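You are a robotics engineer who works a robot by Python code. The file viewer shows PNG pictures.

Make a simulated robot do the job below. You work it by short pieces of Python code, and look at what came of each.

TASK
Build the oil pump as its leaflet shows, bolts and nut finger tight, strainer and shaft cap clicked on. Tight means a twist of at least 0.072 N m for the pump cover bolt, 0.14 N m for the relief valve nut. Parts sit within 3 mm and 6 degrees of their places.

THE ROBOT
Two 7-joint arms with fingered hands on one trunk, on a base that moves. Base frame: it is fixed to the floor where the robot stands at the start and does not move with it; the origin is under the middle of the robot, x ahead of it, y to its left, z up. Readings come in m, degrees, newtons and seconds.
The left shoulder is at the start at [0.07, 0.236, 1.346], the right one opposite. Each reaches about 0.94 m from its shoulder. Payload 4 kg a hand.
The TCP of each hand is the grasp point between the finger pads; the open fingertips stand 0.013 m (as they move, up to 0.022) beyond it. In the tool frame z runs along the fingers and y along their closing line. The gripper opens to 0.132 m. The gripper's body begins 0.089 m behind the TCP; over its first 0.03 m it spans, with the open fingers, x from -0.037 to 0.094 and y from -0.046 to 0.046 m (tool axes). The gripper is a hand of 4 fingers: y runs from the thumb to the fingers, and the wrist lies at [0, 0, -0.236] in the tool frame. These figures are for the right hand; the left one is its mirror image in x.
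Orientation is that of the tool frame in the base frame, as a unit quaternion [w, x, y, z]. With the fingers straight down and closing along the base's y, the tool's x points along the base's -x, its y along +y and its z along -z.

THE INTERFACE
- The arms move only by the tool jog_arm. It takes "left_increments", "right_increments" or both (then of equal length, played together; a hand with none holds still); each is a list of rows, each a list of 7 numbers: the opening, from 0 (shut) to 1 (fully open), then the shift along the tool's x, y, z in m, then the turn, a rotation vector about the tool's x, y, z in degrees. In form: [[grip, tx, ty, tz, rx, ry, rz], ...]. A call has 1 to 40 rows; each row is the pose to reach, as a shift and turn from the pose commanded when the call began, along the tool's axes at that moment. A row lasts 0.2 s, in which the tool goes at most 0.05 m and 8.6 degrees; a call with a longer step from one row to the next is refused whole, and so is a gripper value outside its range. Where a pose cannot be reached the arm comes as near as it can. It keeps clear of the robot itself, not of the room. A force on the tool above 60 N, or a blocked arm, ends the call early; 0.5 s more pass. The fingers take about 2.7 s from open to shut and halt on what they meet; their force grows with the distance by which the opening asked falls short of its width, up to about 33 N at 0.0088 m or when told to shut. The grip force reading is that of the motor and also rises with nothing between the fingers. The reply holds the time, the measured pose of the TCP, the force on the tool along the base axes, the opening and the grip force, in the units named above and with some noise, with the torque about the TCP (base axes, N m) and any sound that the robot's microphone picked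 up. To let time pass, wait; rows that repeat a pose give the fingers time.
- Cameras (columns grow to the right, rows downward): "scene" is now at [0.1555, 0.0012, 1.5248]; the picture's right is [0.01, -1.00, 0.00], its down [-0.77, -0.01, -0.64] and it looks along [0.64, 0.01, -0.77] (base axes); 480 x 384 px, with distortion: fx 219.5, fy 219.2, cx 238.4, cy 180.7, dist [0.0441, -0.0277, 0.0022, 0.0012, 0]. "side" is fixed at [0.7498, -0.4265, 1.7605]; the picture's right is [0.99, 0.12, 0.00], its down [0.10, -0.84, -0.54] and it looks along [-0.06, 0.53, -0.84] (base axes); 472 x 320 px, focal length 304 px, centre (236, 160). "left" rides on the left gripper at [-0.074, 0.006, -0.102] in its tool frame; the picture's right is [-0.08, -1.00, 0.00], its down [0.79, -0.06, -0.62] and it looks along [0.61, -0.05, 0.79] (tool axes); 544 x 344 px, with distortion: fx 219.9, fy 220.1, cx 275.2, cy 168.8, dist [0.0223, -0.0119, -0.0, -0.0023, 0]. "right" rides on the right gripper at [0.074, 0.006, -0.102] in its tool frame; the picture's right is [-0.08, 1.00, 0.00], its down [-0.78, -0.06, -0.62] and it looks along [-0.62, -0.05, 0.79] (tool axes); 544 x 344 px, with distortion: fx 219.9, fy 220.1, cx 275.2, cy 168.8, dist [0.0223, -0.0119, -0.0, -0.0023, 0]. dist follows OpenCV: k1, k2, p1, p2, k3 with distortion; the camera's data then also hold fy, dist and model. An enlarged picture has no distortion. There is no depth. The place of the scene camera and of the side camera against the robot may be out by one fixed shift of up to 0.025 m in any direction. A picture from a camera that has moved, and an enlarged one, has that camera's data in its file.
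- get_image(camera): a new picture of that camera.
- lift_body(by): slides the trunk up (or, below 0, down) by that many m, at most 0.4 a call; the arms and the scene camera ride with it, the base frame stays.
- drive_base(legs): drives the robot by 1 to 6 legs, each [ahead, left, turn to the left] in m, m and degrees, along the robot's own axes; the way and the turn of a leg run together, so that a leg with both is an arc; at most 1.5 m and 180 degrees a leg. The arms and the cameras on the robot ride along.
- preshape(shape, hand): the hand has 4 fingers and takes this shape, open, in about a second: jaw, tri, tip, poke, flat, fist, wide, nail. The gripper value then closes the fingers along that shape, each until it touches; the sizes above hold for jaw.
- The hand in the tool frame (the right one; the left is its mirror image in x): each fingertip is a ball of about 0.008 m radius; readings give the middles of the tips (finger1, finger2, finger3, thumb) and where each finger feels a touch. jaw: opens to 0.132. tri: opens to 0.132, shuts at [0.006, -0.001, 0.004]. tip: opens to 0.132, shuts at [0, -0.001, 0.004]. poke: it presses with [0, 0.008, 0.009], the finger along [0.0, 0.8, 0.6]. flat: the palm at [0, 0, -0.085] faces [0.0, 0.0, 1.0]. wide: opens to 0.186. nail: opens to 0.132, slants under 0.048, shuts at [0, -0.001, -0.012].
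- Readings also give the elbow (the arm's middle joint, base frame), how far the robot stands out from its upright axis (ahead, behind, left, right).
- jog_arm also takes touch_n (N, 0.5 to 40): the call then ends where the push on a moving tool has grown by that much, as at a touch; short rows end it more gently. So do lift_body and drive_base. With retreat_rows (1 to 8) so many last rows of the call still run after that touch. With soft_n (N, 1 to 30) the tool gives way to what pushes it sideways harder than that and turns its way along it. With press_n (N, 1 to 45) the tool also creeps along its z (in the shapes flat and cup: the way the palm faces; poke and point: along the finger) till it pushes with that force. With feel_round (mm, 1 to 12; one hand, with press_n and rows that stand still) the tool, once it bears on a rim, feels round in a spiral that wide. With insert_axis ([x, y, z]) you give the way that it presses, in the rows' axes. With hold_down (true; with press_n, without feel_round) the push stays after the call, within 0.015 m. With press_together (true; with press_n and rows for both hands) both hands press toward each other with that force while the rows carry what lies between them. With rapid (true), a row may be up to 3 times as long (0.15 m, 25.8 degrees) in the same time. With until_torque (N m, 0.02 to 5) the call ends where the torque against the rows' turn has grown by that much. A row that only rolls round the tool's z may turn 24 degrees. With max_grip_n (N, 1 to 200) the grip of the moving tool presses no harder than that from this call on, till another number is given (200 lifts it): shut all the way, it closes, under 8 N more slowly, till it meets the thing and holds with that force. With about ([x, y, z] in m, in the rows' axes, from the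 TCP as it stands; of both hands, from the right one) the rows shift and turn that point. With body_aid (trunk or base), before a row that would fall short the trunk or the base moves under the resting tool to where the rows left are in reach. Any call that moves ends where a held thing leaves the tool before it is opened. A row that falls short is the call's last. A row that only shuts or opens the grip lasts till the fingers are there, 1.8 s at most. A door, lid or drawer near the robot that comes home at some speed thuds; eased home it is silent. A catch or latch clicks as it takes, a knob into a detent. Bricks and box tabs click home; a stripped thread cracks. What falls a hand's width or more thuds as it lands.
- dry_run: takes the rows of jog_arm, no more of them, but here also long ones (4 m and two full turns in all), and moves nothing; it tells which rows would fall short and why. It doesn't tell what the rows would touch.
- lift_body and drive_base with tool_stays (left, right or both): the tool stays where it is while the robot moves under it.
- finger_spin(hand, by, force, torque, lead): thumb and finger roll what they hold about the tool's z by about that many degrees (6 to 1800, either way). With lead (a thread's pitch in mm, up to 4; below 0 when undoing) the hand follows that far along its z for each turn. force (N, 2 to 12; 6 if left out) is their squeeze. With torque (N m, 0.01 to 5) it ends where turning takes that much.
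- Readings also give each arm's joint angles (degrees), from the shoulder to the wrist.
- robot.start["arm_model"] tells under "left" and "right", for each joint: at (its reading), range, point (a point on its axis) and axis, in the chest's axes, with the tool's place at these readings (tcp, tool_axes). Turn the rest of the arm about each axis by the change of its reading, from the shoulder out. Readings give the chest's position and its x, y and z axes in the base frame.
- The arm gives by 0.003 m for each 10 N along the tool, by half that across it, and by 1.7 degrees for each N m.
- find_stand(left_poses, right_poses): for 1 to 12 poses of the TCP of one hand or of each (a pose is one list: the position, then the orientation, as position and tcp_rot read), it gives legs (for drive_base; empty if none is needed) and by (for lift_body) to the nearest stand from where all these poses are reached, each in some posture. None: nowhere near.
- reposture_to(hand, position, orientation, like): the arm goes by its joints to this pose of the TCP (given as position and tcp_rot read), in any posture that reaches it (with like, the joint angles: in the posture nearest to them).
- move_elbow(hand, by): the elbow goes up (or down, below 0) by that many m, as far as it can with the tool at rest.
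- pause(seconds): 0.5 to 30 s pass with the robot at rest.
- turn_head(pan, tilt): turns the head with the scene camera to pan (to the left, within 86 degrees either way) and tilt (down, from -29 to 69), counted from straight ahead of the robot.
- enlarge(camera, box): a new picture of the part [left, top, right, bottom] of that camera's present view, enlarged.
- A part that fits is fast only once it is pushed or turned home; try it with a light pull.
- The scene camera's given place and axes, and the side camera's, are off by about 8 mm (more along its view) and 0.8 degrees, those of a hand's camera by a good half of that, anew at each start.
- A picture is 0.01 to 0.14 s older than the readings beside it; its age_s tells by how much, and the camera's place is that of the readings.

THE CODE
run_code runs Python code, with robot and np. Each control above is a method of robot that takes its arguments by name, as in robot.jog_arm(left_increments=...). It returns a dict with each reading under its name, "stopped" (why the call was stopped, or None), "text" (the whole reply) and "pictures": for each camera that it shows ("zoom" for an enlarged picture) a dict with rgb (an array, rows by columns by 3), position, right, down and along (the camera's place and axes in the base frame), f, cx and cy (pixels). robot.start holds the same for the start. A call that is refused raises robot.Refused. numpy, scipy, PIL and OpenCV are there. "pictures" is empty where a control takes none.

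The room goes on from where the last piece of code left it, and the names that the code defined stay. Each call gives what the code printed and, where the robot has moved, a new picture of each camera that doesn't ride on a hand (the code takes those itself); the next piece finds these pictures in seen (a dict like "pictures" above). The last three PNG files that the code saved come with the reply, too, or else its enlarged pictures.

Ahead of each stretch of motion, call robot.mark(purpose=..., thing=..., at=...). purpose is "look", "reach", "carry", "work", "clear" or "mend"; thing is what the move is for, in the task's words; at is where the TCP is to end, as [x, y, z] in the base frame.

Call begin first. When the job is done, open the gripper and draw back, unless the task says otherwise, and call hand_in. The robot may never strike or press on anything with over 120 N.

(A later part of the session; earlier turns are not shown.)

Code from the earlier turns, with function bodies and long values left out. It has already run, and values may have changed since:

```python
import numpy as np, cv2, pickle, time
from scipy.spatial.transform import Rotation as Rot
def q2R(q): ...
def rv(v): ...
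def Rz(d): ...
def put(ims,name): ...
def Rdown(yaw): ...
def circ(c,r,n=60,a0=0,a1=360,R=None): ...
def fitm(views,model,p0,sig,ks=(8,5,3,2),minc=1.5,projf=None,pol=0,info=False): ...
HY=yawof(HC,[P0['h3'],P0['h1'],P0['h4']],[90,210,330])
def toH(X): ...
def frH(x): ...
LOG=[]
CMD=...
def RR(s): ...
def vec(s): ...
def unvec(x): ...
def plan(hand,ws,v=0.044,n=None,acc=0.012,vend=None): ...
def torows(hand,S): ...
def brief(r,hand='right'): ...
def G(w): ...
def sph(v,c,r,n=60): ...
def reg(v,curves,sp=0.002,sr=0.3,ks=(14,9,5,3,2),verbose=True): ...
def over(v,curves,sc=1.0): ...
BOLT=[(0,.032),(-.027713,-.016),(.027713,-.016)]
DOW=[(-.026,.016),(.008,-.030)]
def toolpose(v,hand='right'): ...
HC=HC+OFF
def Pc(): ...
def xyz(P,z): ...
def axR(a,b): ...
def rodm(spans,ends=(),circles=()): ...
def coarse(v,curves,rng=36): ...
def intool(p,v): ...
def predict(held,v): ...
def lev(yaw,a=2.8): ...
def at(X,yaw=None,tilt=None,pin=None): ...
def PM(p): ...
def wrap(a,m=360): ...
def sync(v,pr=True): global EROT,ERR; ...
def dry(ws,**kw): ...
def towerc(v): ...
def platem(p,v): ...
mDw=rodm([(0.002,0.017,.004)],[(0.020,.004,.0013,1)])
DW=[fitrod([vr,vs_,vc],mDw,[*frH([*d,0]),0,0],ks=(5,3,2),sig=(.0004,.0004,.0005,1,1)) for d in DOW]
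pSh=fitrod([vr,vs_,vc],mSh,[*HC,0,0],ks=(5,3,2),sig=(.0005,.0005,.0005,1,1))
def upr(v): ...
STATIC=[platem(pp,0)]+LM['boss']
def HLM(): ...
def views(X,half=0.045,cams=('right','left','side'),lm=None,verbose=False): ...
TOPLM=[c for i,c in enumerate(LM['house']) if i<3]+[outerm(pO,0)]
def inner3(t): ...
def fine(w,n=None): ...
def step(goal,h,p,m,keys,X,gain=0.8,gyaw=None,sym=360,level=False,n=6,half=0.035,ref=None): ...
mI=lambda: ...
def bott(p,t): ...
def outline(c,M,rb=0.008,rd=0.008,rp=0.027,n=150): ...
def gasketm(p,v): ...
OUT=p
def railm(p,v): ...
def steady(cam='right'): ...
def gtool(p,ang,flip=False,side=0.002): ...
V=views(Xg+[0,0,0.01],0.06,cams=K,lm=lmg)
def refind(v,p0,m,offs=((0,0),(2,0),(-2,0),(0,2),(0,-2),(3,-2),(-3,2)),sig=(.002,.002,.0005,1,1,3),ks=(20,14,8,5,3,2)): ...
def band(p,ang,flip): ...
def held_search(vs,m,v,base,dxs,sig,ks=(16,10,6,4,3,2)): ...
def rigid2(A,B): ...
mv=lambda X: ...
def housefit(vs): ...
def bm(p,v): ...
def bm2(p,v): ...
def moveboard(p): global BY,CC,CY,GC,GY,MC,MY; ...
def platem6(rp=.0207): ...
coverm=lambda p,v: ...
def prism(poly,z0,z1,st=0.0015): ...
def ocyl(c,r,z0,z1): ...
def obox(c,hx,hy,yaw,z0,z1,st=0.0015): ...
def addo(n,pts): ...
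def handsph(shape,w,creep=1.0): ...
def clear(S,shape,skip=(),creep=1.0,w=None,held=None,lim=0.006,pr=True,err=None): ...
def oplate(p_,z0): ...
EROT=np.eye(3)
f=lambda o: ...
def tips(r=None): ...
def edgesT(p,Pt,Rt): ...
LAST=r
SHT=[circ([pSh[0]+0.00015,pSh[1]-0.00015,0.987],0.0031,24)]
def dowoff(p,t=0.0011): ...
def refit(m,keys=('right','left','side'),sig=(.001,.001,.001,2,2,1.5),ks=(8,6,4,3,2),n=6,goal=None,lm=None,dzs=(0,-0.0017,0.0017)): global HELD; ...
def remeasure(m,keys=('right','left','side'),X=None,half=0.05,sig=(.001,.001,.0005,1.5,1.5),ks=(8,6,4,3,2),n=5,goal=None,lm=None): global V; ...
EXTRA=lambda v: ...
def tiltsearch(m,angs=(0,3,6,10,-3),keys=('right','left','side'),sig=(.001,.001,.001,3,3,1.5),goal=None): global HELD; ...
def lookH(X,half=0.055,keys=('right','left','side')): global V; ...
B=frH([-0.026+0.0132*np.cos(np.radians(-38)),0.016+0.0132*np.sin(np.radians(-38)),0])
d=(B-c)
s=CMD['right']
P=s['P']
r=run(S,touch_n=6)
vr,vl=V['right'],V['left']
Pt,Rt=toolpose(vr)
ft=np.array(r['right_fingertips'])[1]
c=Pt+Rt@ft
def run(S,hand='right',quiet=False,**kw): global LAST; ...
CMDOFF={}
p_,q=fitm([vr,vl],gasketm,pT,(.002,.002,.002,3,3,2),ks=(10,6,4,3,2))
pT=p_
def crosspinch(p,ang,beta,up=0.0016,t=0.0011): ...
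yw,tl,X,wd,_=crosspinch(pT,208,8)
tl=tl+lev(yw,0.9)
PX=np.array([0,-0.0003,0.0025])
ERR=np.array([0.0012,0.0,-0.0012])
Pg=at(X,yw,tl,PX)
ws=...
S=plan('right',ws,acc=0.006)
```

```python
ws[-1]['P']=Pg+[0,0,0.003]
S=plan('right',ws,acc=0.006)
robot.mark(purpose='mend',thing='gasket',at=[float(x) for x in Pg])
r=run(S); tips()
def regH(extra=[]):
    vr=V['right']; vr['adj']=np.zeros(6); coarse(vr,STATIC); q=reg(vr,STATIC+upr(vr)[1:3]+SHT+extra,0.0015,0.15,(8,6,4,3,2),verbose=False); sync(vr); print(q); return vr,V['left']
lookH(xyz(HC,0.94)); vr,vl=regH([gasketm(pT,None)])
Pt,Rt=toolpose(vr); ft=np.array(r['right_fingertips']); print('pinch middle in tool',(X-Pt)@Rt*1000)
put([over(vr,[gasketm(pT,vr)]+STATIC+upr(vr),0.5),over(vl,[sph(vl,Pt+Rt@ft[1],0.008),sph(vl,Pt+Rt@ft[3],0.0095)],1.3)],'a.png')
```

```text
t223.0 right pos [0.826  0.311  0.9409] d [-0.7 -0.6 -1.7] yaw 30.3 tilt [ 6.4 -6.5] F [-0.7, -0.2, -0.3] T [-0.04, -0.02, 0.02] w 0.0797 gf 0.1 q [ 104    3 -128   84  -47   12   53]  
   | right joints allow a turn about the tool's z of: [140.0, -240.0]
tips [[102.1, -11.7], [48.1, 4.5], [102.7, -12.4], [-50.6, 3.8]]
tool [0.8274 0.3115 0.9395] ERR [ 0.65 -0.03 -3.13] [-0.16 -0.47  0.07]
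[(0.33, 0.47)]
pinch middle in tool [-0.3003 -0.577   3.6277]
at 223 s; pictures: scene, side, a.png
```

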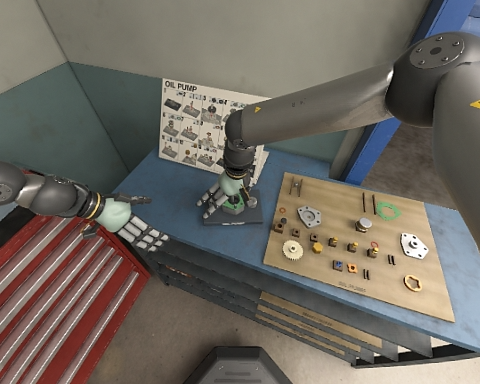

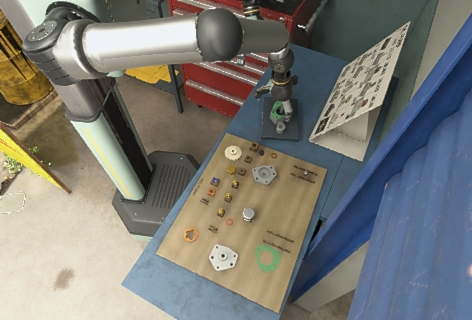

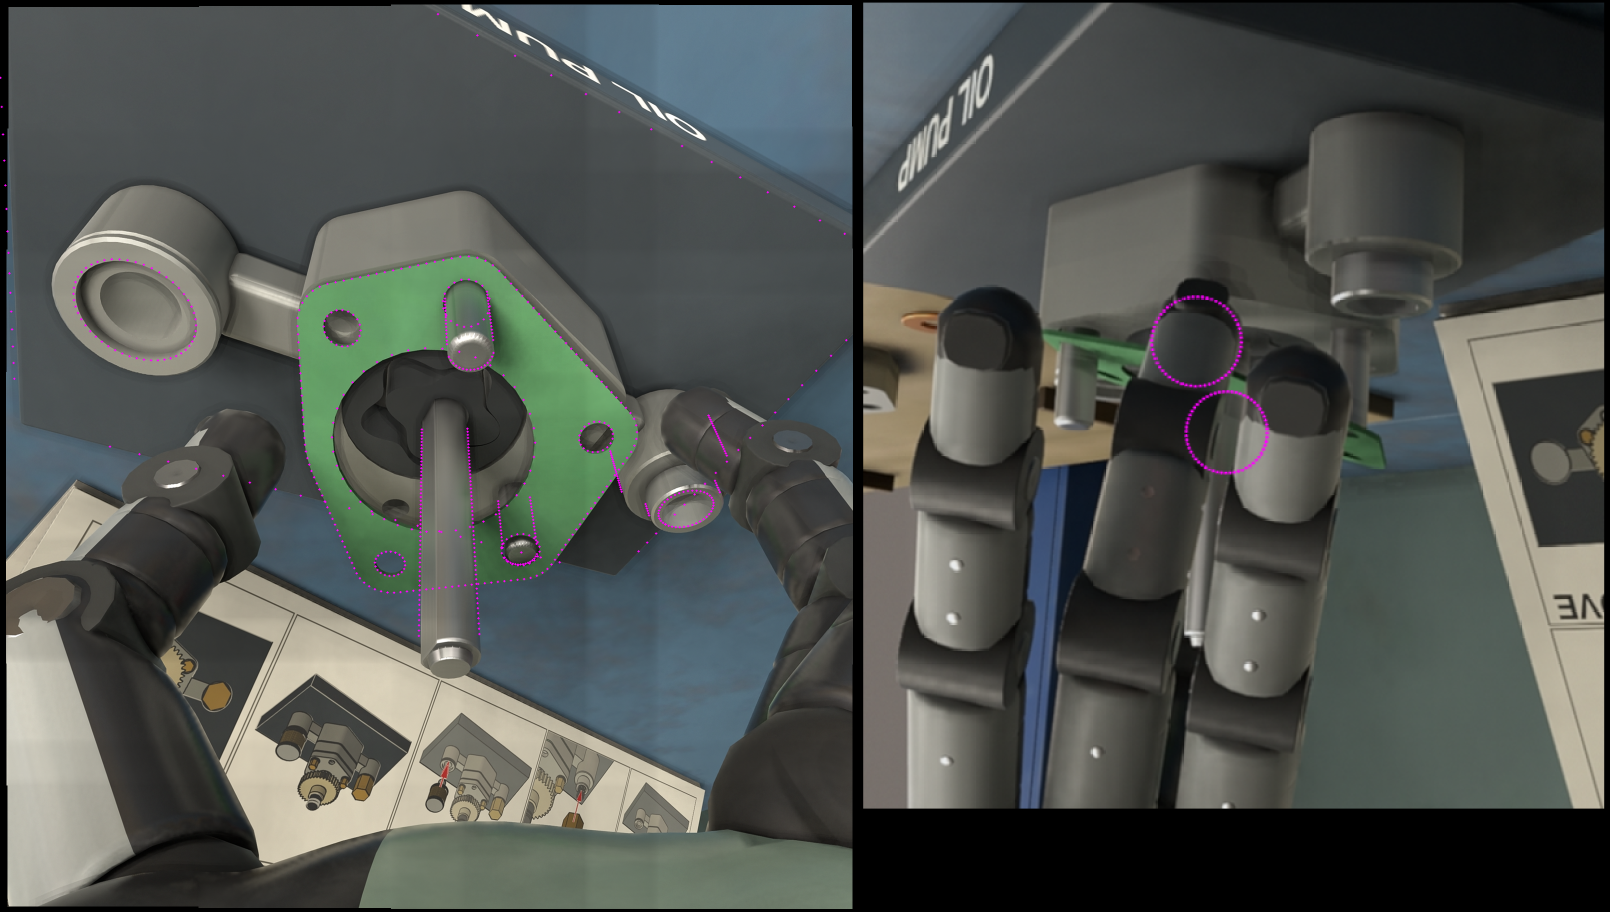

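```python
s=CMD['right']; P=s['P']+RR(s)@[-0.0002,-0.0002,0.0013]
S=[dict(s,P=P,g=G(0.076)),dict(s,P=P,g=G(0.071)),dict(s,P=P,g=G(0.0655)),dict(s,P=P,g=G(0.0655))]
r=run(S,max_grip_n=3); tips()
lookH(xyz(HC,0.94)); vr,vl=regH()
p,q=fitm([vr,V['side']],gasketm,pT,(.002,.002,.001,3,3,2),ks=(10,6,4,3,2)); print(p,q); dowoff(p)
Pt,Rt=toolpose(vr); HELD=intool(p,vr)
def edgesX(p,Pt,Rt):
    e=crosspinch(p,208,0)[4]; print('top edges in tool',[np.round((frH(x/1000)-Pt)@Rt*1000,1) for x in e])
edgesX(p,Pt,Rt)
put([over(vr,[gasketm(p,vr)],0.5),over(vl,[],1.3)],'a.png')
```

```text
t224.5 right pos [0.8269 0.312  0.9392] d [-0.2  0.4 -2.1] yaw 30.3 tilt [ 6.4 -6.5] F [0.1, -0.4, -0.1] T [0.01, -0.06, 0.0] w 0.0662 gf 0.1 q [ 104    3 -128   84  -47   12   53]  
   | left_mean force: [-0.19, 0.26, -0.34]
   | right_mean force: [-0.27, -0.2, -0.3]
   | right joints allow a turn about the tool's z of: [140.0, -240.0]
tips [[99.4, -9.8], [39.6, 5.8], [99.5, -9.2], [-42.7, 4.8]]
tool [0.825  0.312  0.9423] ERR [-2.15  0.33  0.97] [-0.06 -0.4  -0.08]
[(0.19, 0.3)]
[  0.8315   0.3084   0.9366  10.6575 -11.5524 -87.1424] [(0.2, 0.42), (0.39, 0.49)]
holes - dowel tops mm [[-1.97, 0.86, -1.54], [0.01, 1.41, -17.12]]
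top edges in tool [array([-1.4, 33.9,  5.3]), array([ -2.2, -35.5,   6.6])]
at 225 s; pictures: scene, side, a.png
```

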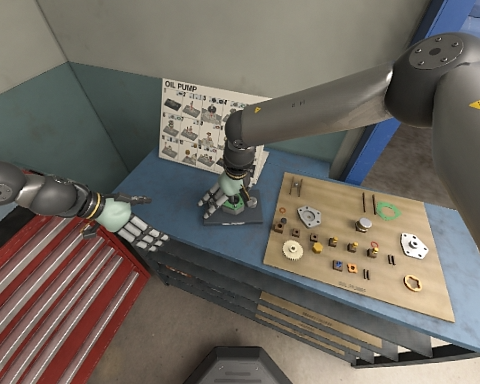

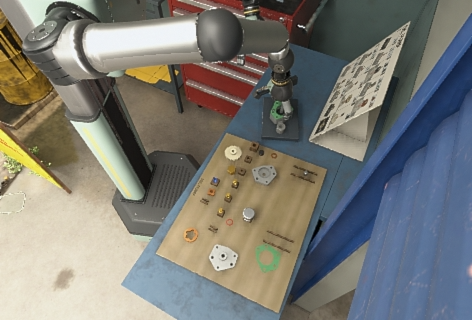

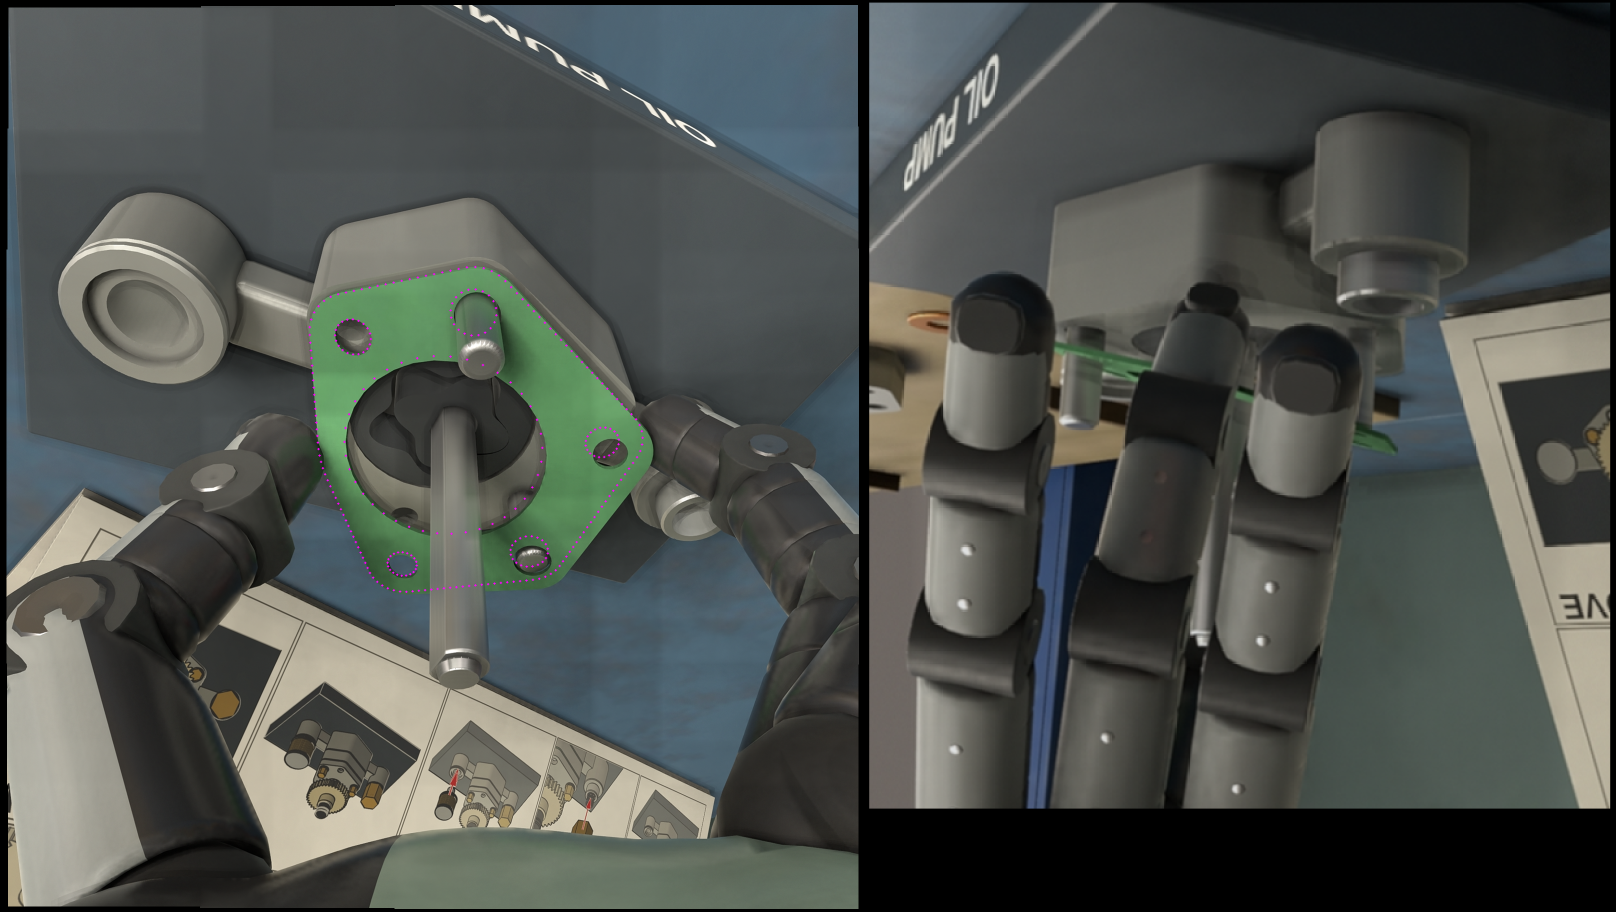

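```python
BIAS=np.array([0.0012,0.0003,-0.0015])
def regH(extra=[],bias=None):
    vr=V['right']; best=None
    cs=STATIC+[mDw(d,vr) for d in DW]+[rodm([(0.03,0.056,.005)])(pSh,vr)]+SHT+[circ(frH([.064,0,-.002]),.0147,60)]+extra
    for d in ((0,0,0),(0,0,-1.3),(0,0,1.3),(1.2,0,0),(-1.2,0,0),(0,1.2,0),(0,-1.2,0)):
        vr['adj']=np.zeros(6); vr['adj'][:3]=np.array(LAST['right_position'])+(BIAS if bias is None else bias)+np.array(d)*0.001-toolpose(vr)[0]
        q=reg(vr,cs,0.001,0.15,(10,6,4,3,2),verbose=False)
        if best is None or q[0][0]>best[0][0][0]: best=(q,vr['adj'].copy())
    vr['adj']=best[1]; sync(vr,False); print('reg',best[0],'ERR',np.round(ERR*1000,1),'vs reading',np.round((toolpose(vr)[0]-LAST['right_position'])*1000,1)); return vr,V['left']
vr,vl=regH()
def gsearch(p0,m=gasketm,vs=None,dz=(0,0.002,0.004),dt=((0,0),(3,0),(-3,0),(0,3),(0,-3),(3,3),(-3,3)),sig=(.0015,.0015,.002,4,4,2)):
    best=None
    for z in dz:
        for a in dt:
            p_,q=fitm(vs or [V['right']],m,np.array(p0)+[0,0,z,a[0],a[1],0],sig,ks=(16,10,6,4,3,2)); sc=sum(x[0] for x in q)
            if best is None or sc>best[0]: best=(sc,p_,q)
    print('found',np.round(best[1],4),best[2]); return best[1]
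p=gsearch(pT); dowoff(p); Pt,Rt=toolpose(vr); HELD=intool(p,vr); edgesX(p,Pt,Rt)
put([over(vr,[gasketm(p,vr)]+STATIC+upr(vr),0.5),over(vl,[gasketm(p,vr)],1.3)],'a.png')
```

```text
reg [(0.3, 0.52)] ERR [ 0.8 -0.1 -3. ] vs reading [ 1.  -0.4 -0.9]
found [  0.8322   0.3074   0.9369  13.1672  -7.9441 -86.9383] [(0.69, 0.16)]
holes - dowel tops mm [[-1.2, -0.25, -1.08], [0.34, 0.35, -15.5]]
top edges in tool [array([ 0.1, 34.5, -2.1]), array([ -0.6, -34.6,   4.2])]
at 225 s; pictures: a.png
```

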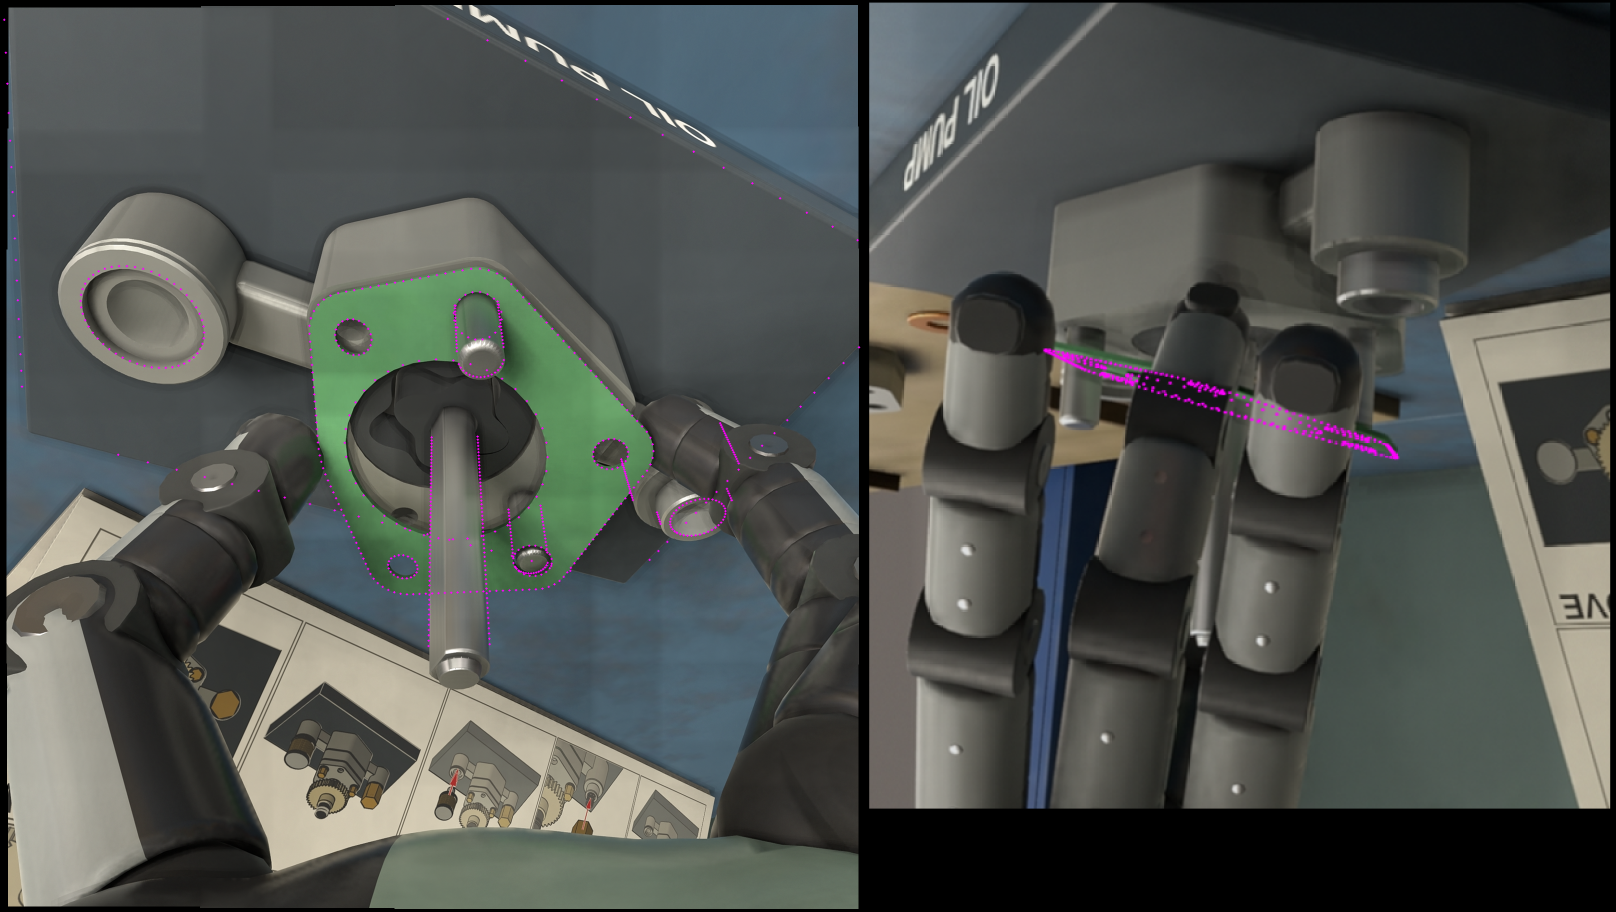

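```python
s=CMD['right']; P=s['P']; z=RR(s)[:,2]
S=[dict(s,g=G(0.074)),dict(s,P=P-z*0.001,g=G(0.075)),dict(s,P=P-z*0.002,g=G(0.075))]
r=run(S); tips()
lookH(xyz(HC,0.94)); vr,vl=regH()
p=gsearch(pT,dz=(0,),dt=((0,0),(3,3),(1.5,1.5))); dowoff(p); Pt,Rt=toolpose(vr); HELD=intool(p,vr); edgesX(p,Pt,Rt)
put([over(vr,[gasketm(p,vr)]+STATIC+upr(vr),0.5),over(vl,[gasketm(p,vr)],1.3)],'a.png')
```

```text
t225.8 right pos [0.825  0.3117 0.9409] d [-1.9  0.3 -2.4] yaw 30.3 tilt [ 6.4 -6.5] F [0.4, -0.7, -0.6] T [0.02, 0.0, 0.04] w 0.074 gf 0.1 q [ 105    3 -127   84  -47   12   53]  
   | right joints allow a turn about the tool's z of: [140.0, -240.0]
tips [[101.5, -12.1], [45.1, 4.6], [99.5, -9.2], [-46.3, 4.3]]
reg [(0.31, 0.53)] ERR [-0.7  0.1 -2.1] vs reading [ 1.3 -0.2  0.3]
found [  0.8316   0.3069   0.9373  12.9341  -8.4206 -87.3705] [(0.71, 0.19)]
holes - dowel tops mm [[-1.6, -0.93, -0.58], [-0.26, -0.0, -15.18]]
top edges in tool [array([-0.5, 33.5,  0.7]), array([ -0.6, -35.7,   6.4])]
at 226 s; pictures: scene, side, a.png
```

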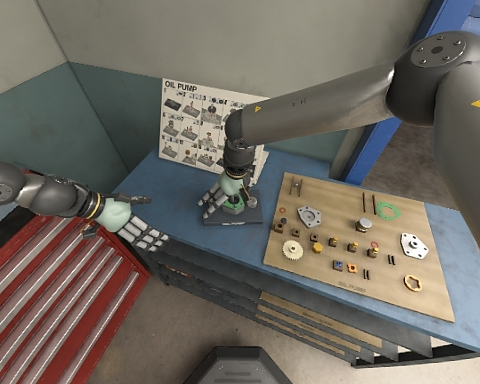

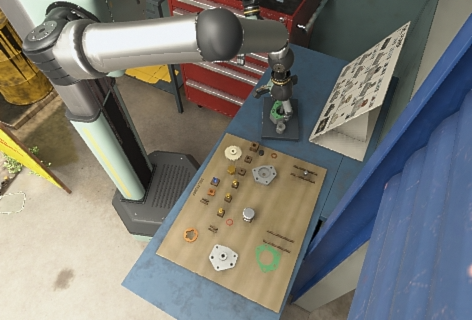

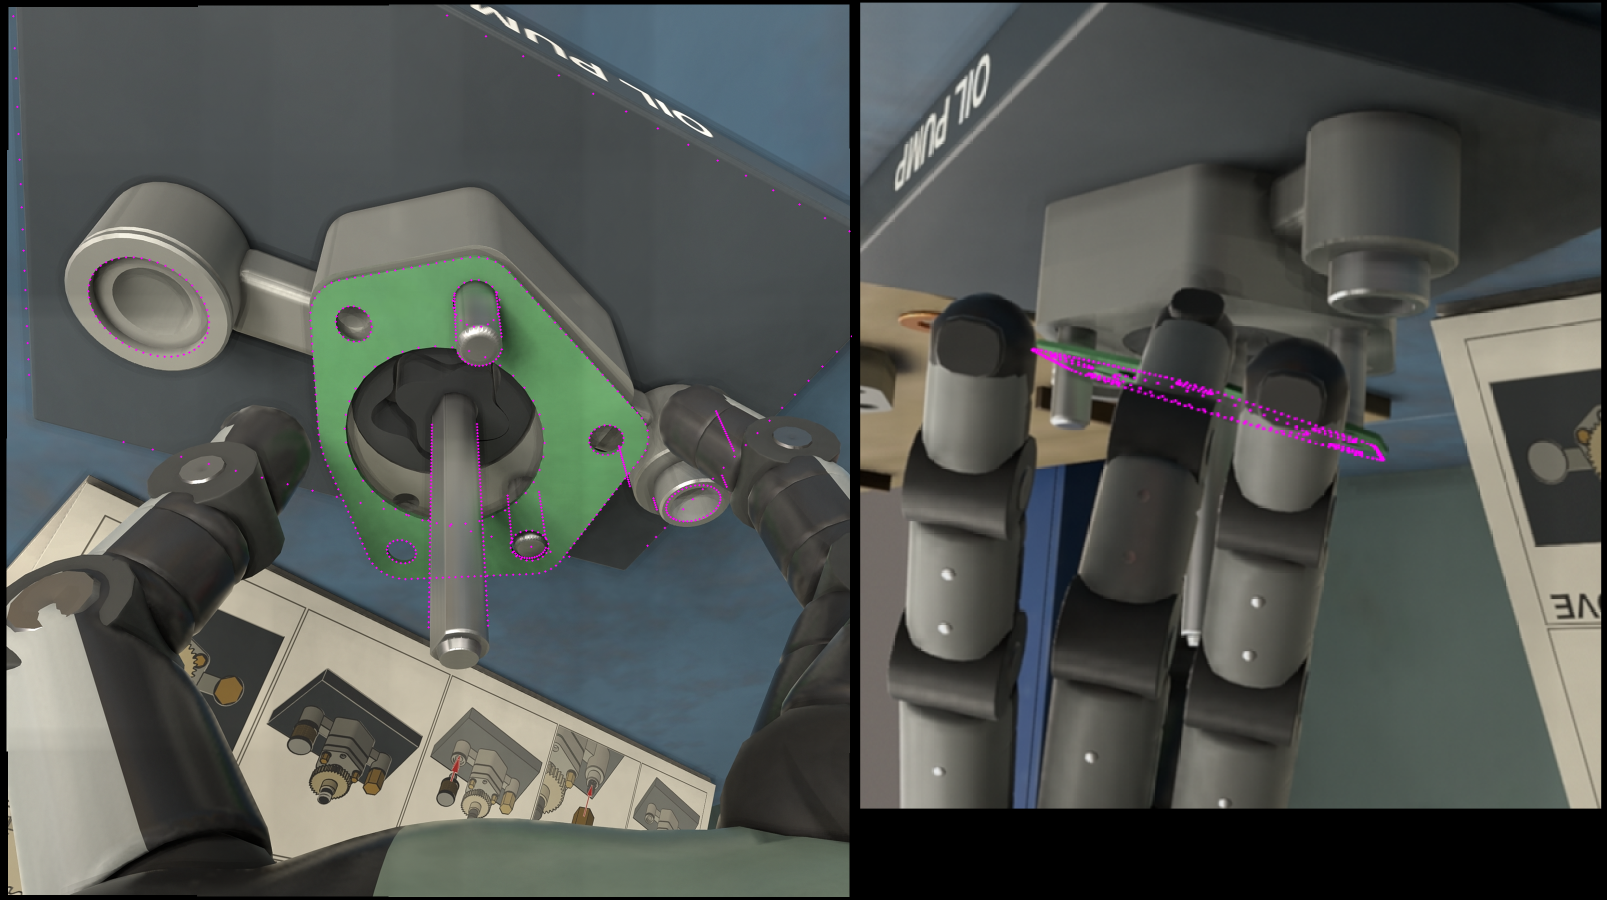

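```python
pT=p.copy()
yw,tl,X,wd,e=crosspinch(pT,208,7); tl=tl+lev(yw,0.9); print(yw,tl,e)
PX=np.array([0,-0.0003,0.0041])
Pg=X-EROT@RR(dict(yaw=yw,tilt=tl))@PX-ERR; print((Pg-Pc())*1000)
fine(dict(P=Pg,yaw=yw,tilt=tl),n=5); brief(LAST); tips()
lookH(xyz(HC,0.94)); vr,vl=regH()
p=gsearch(pT,dz=(0,-0.001),dt=((0,0),)); dowoff(p); Pt,Rt=toolpose(vr); HELD=intool(p,vr); edgesX(p,Pt,Rt)
put([over(vr,[gasketm(p,vr)]+STATIC+upr(vr),0.5),over(vl,[gasketm(p,vr)],1.3)],'a.png')
```

```text
30.77895590338663 [10.1088 -1.9648  0.4069] [array([-34.1326, -21.5386,  16.8084]), array([25.8925, 12.2495,  8.6695])]
[ 1.1976 -0.6152  0.0914]
t227.2 right pos [0.8286 0.312  0.9422] d [ 0.5  1.2 -1.2] yaw 30.6 tilt [ 9.9 -2.1] F [-0.2, 0.0, 0.0] T [0.01, 0.02, -0.02] w 0.0742 gf 0.0 q [ 103    5 -127   81  -46   18   49]  
   | right joints allow a turn about the tool's z of: [140.0, -230.0]
tips [[101.5, -12.1], [45.1, 4.6], [99.5, -9.2], [-46.3, 4.3]]
reg [(0.39, 0.32)] ERR [ 1.1  0.3 -1.9] vs reading [ 0.6 -0.9 -0.7]
found [  0.8316   0.3068   0.9371  12.9587  -8.1351 -87.3282] [(0.71, 0.17)]
holes - dowel tops mm [[-1.54, -0.91, -0.84], [-0.23, -0.04, -15.24]]
top edges in tool [array([ 1.7, 35. ,  4.2]), array([  1.6, -34.3,   3.5])]
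at 227 s; pictures: scene, side, a.png
```

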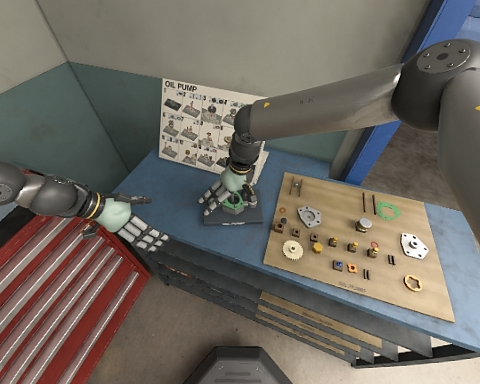

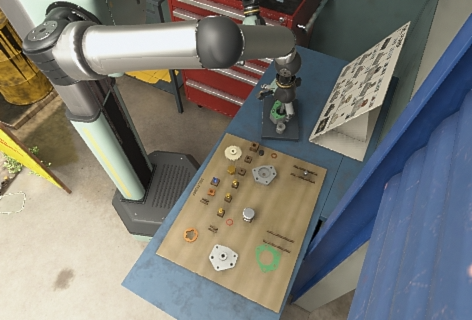

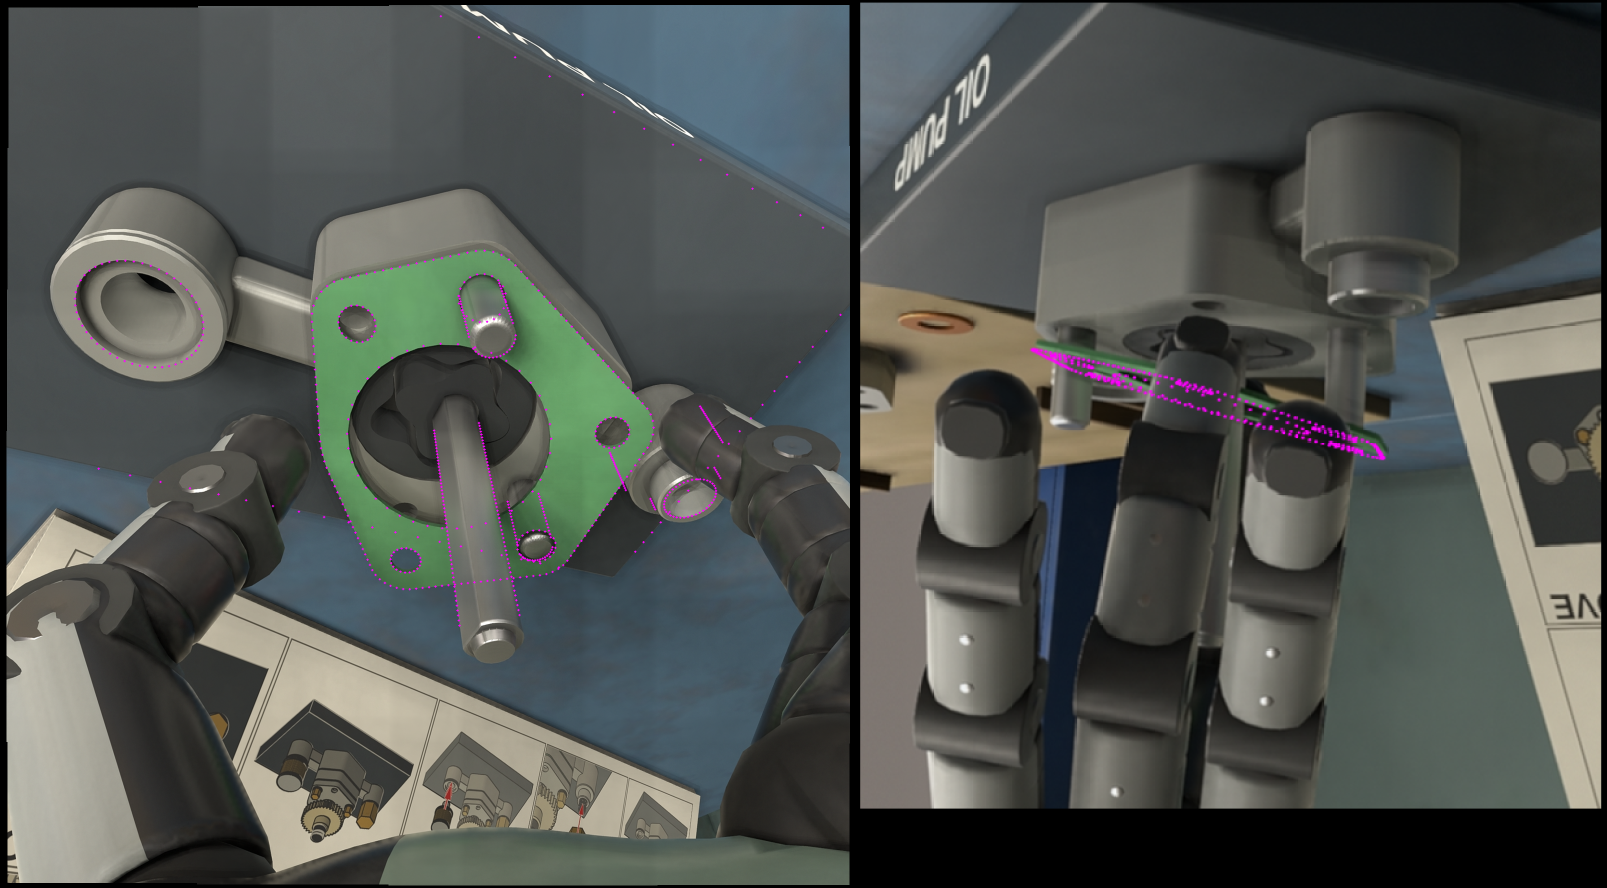

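```python
s=CMD['right']; P=s['P']+RR(s)@[0.0012,0.0003,0.0]
S=[dict(s,P=P),dict(s,P=P,g=G(0.071)),dict(s,P=P,g=G(0.065)),dict(s,P=P,g=G(0.065))]
r=run(S,max_grip_n=3); tips()
lookH(xyz(HC,0.94)); vr,vl=regH()
p=gsearch(pT,dz=(0,0.001),dt=((0,0),(2,2),(-2,-2))); dowoff(p); Pt,Rt=toolpose(vr); HELD=intool(p,vr); edgesX(p,Pt,Rt)
put([over(vr,[gasketm(p,vr)]+STATIC+upr(vr),0.5),over(vl,[gasketm(p,vr)],1.3)],'a.png')
```

```text
t228.7 right pos [0.8281 0.3105 0.9425] d [ 1.2  0.1 -0.8] yaw 30.6 tilt [ 9.9 -2.1] F [-0.8, -0.6, 0.0] T [0.04, -0.02, -0.01] w 0.0648 gf 2.0 q [ 103    5 -127   81  -46   18   50]  
   | left_mean force: [-0.18, -0.02, 0.16]
   | right_mean force: [-0.08, -0.01, 0.06]
   | right_touch: [-, [-0.0004, 0.033, 0.0047], -, [-0.0003, -0.0349, 0.0044]]
   | right joints allow a turn about the tool's z of: [140.0, -230.0]
tips [[96.3, -8.1], [39.4, 5.7], [98.0, -9.2], [-44.2, 3.8]]
reg [(0.34, 0.38)] ERR [ 1.4  0.9 -1.4] vs reading [ 0.2  0.8 -0.6]
found [  0.832    0.306    0.9374  12.8537  -8.6204 -87.772 ] [(0.65, 0.17)]
holes - dowel tops mm [[-0.96, -1.92, -0.48], [0.16, -0.68, -15.15]]
top edges in tool [array([ 0.9, 33.4,  4.3]), array([  1.3, -35.9,   3.3])]
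at 229 s; pictures: scene, side, a.png
```

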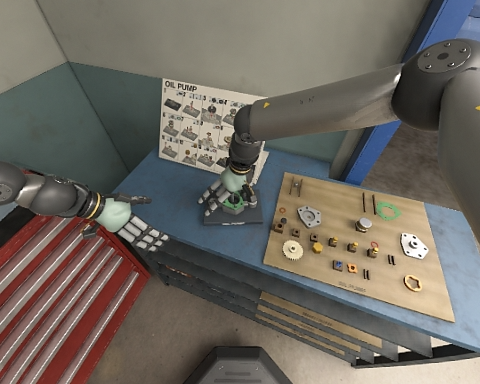

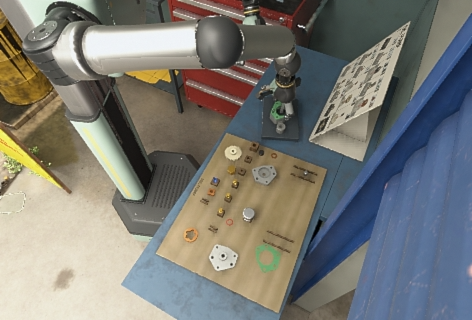

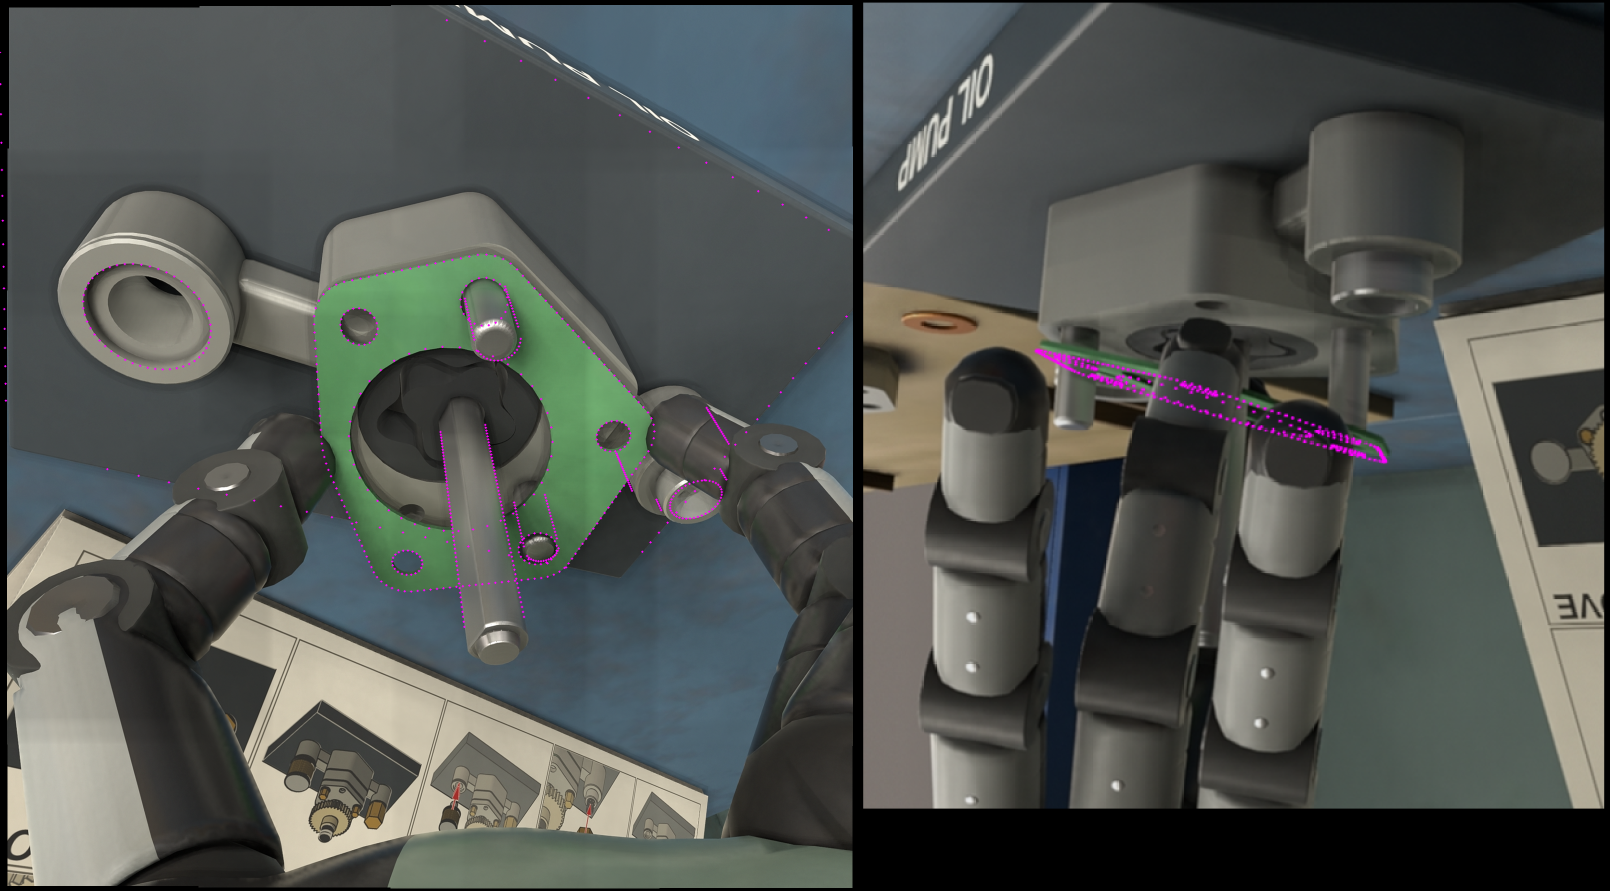

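```python
def posefrom(tilt,yaw,z2,off=(0,0)):
    q=np.r_[0,0,0,tilt[0],tilt[1],yaw]; D=DW[1]; top=D[:3]+axR(D[3],D[4])[:,2]*(0.020+z2)
    q[:3]=top+[off[0],off[1],0]-PM(q)@[*DOW[1],-0.0011]; return q
def statefor(q,q0):
    """command that takes the held thing from pose q0 to pose q"""
    s=CMD['right']; Rc=PM(q)@PM(q0).T; P=q[:3]+Rc@(s['P']+ERR-q0[:3])-ERR; Rn=Rc@RR(s)
    yw=s['yaw']+wrap(np.degrees(np.arctan2(-Rn[1,0],-Rn[0,0]))-s['yaw'])
    return dict(P=P,yaw=yw,tilt=np.degrees(Rot.from_matrix(Rn@Rdown(yw).T).as_rotvec()),g=s['g'])
pA=posefrom(p[3:5],-87.4,-0.0160,(0.0002,0.0001)); dowoff(pA)
ERR=ERR+(pA[:3]-p[:3]); print(ERR*1000)
dd=DW[0][:3]-DW[1][:3]; dd/=np.linalg.norm(dd); tB=5*np.array([dd[1],-dd[0]])
pB=posefrom(tB,HY,-0.0040); dowoff(pB)
S=[]
for f_ in (0.04,0.15,0.32,0.52,0.72,0.88,0.97,1.0):
    q=posefrom(pA[3:5]+(tB-pA[3:5])*f_,pA[5]+(HY-pA[5])*f_,-0.016+0.012*min(1,f_*1.0+0.06*np.sin(np.pi*f_)),np.array([0.0002,0.0001])*(1-f_)); S.append(statefor(q,pA))
print(S[-1]); clear(S,'tip',w=0.065,skip=('gT',),lim=0.006)
r=run(S); tips()
lookH(xyz(HC,0.94)); vr,vl=regH()
p=gsearch(predict(HELD,vr),dz=(0,-0.002),dt=((0,0),(3,-3),(6,-6))); dowoff(p); Pt,Rt=toolpose(vr); HELD=intool(p,vr); edgesX(p,Pt,Rt)
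put([over(vr,[gasketm(p,vr)]+STATIC+upr(vr),0.5),over(vl,[gasketm(p,vr)],1.3)],'a.png')
```

```text
holes - dowel tops mm [[-1.2, -0.96, -1.3], [0.16, -0.01, -16.0]]
[ 1.3254  1.7293 -2.2405]
holes - dowel tops mm [[-0.19, 0.24, 1.09], [-0.01, -0.03, -4.0]]
{'P': array([0.8277, 0.3118, 0.9507]), 'yaw': np.float64(30.386746847850205), 'tilt': array([ 0.4284,  2.7725, -0.0336]), 'g': 0.49242424242424243}
clearance: house/thumb -1.3 @0.2 | rows 8
t230.8 right pos [0.8279 0.3107 0.9505] d [ 0.2 -1.1 -0.2] yaw 30.5 tilt [0.3 2.6] F [0.9, -0.5, -0.4] T [-0.01, 0.0, -0.01] w 0.0649 gf 1.3 q [ 103   -5 -128   68  -57   28   46]  
   | right_touch: [-, [0.0004, 0.0337, 0.0049], -, [-0.0006, -0.0344, 0.0035]]
   | right joints allow a turn about the tool's z of: [140.0, -230.0]
tips [[94.3, -5.8], [39.4, 5.7], [97.1, -7.3], [-44.2, 3.8]]
reg [(0.29, 0.45)] ERR [ 2.3 -0.3 -2.3] vs reading [ 2.1  0.8 -2.1]
found [  0.8333   0.3055   0.9448   3.4976  -4.514  -88.0296] [(0.62, 0.16)]
holes - dowel tops mm [[0.83, -1.76, 1.5], [0.91, -1.8, -4.3]]
top edges in tool [array([ 0.8, 33.5,  4.1]), array([  1.4, -35.8,   3.3])]
at 231 s; pictures: scene, side, a.png
```

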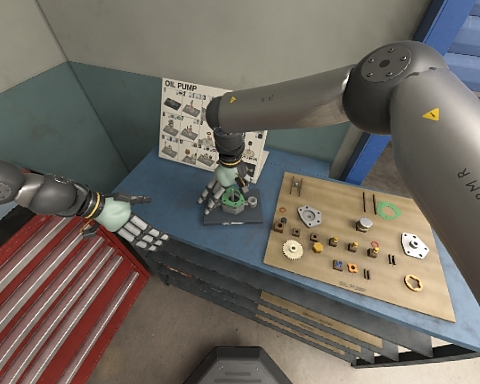

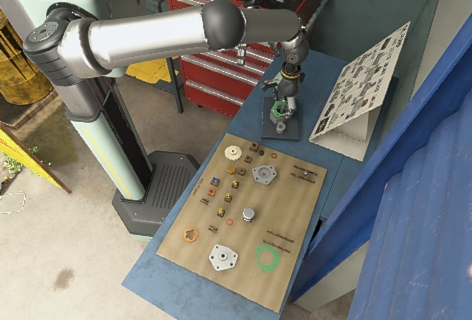

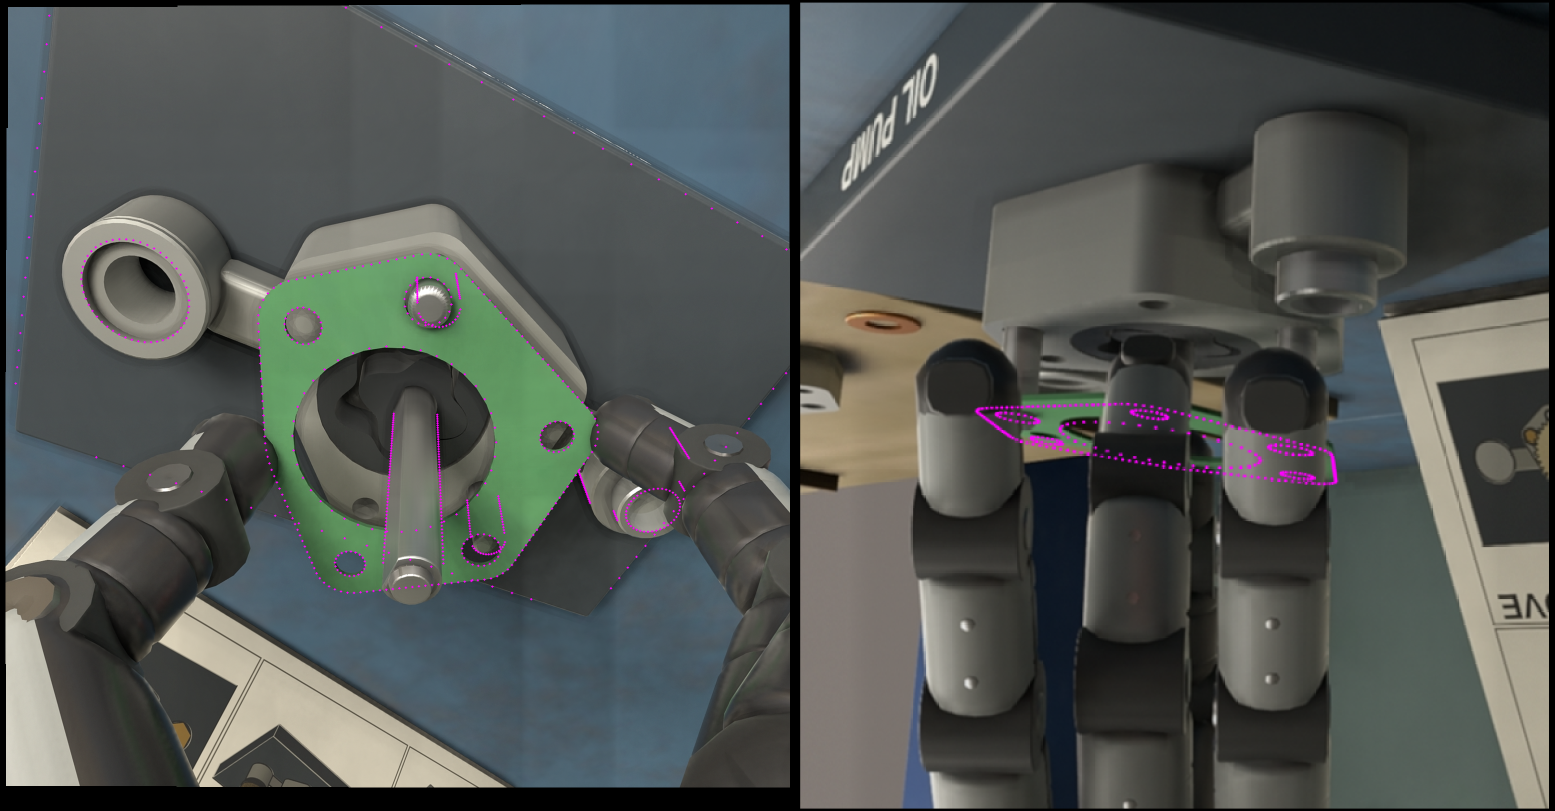

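```python
cs=TOPLM+[mDw(d,vr) for d in DW]+SHT+[circ([pSh[0],pSh[1],0.9846],0.005,30),circ(frH([.064,0,-.002]),.015,60),circ(frH([.064,0,-.002]),.0109,60),circ(frH([.064,0,-.005]),.0073,40),circ(frH([-.066,0,.0054]),.009,60),circ(frH([-.066,0,.0054]),.0065,60),outline(HC,Rz(HY),*OUT),outline(HC-[0,0,0.0266],Rz(HY),*OUT)]+STATIC[:1]
put(over(vr,cs,1.0),'a.png')
```

```text
at 231 s; pictures: a.png
```

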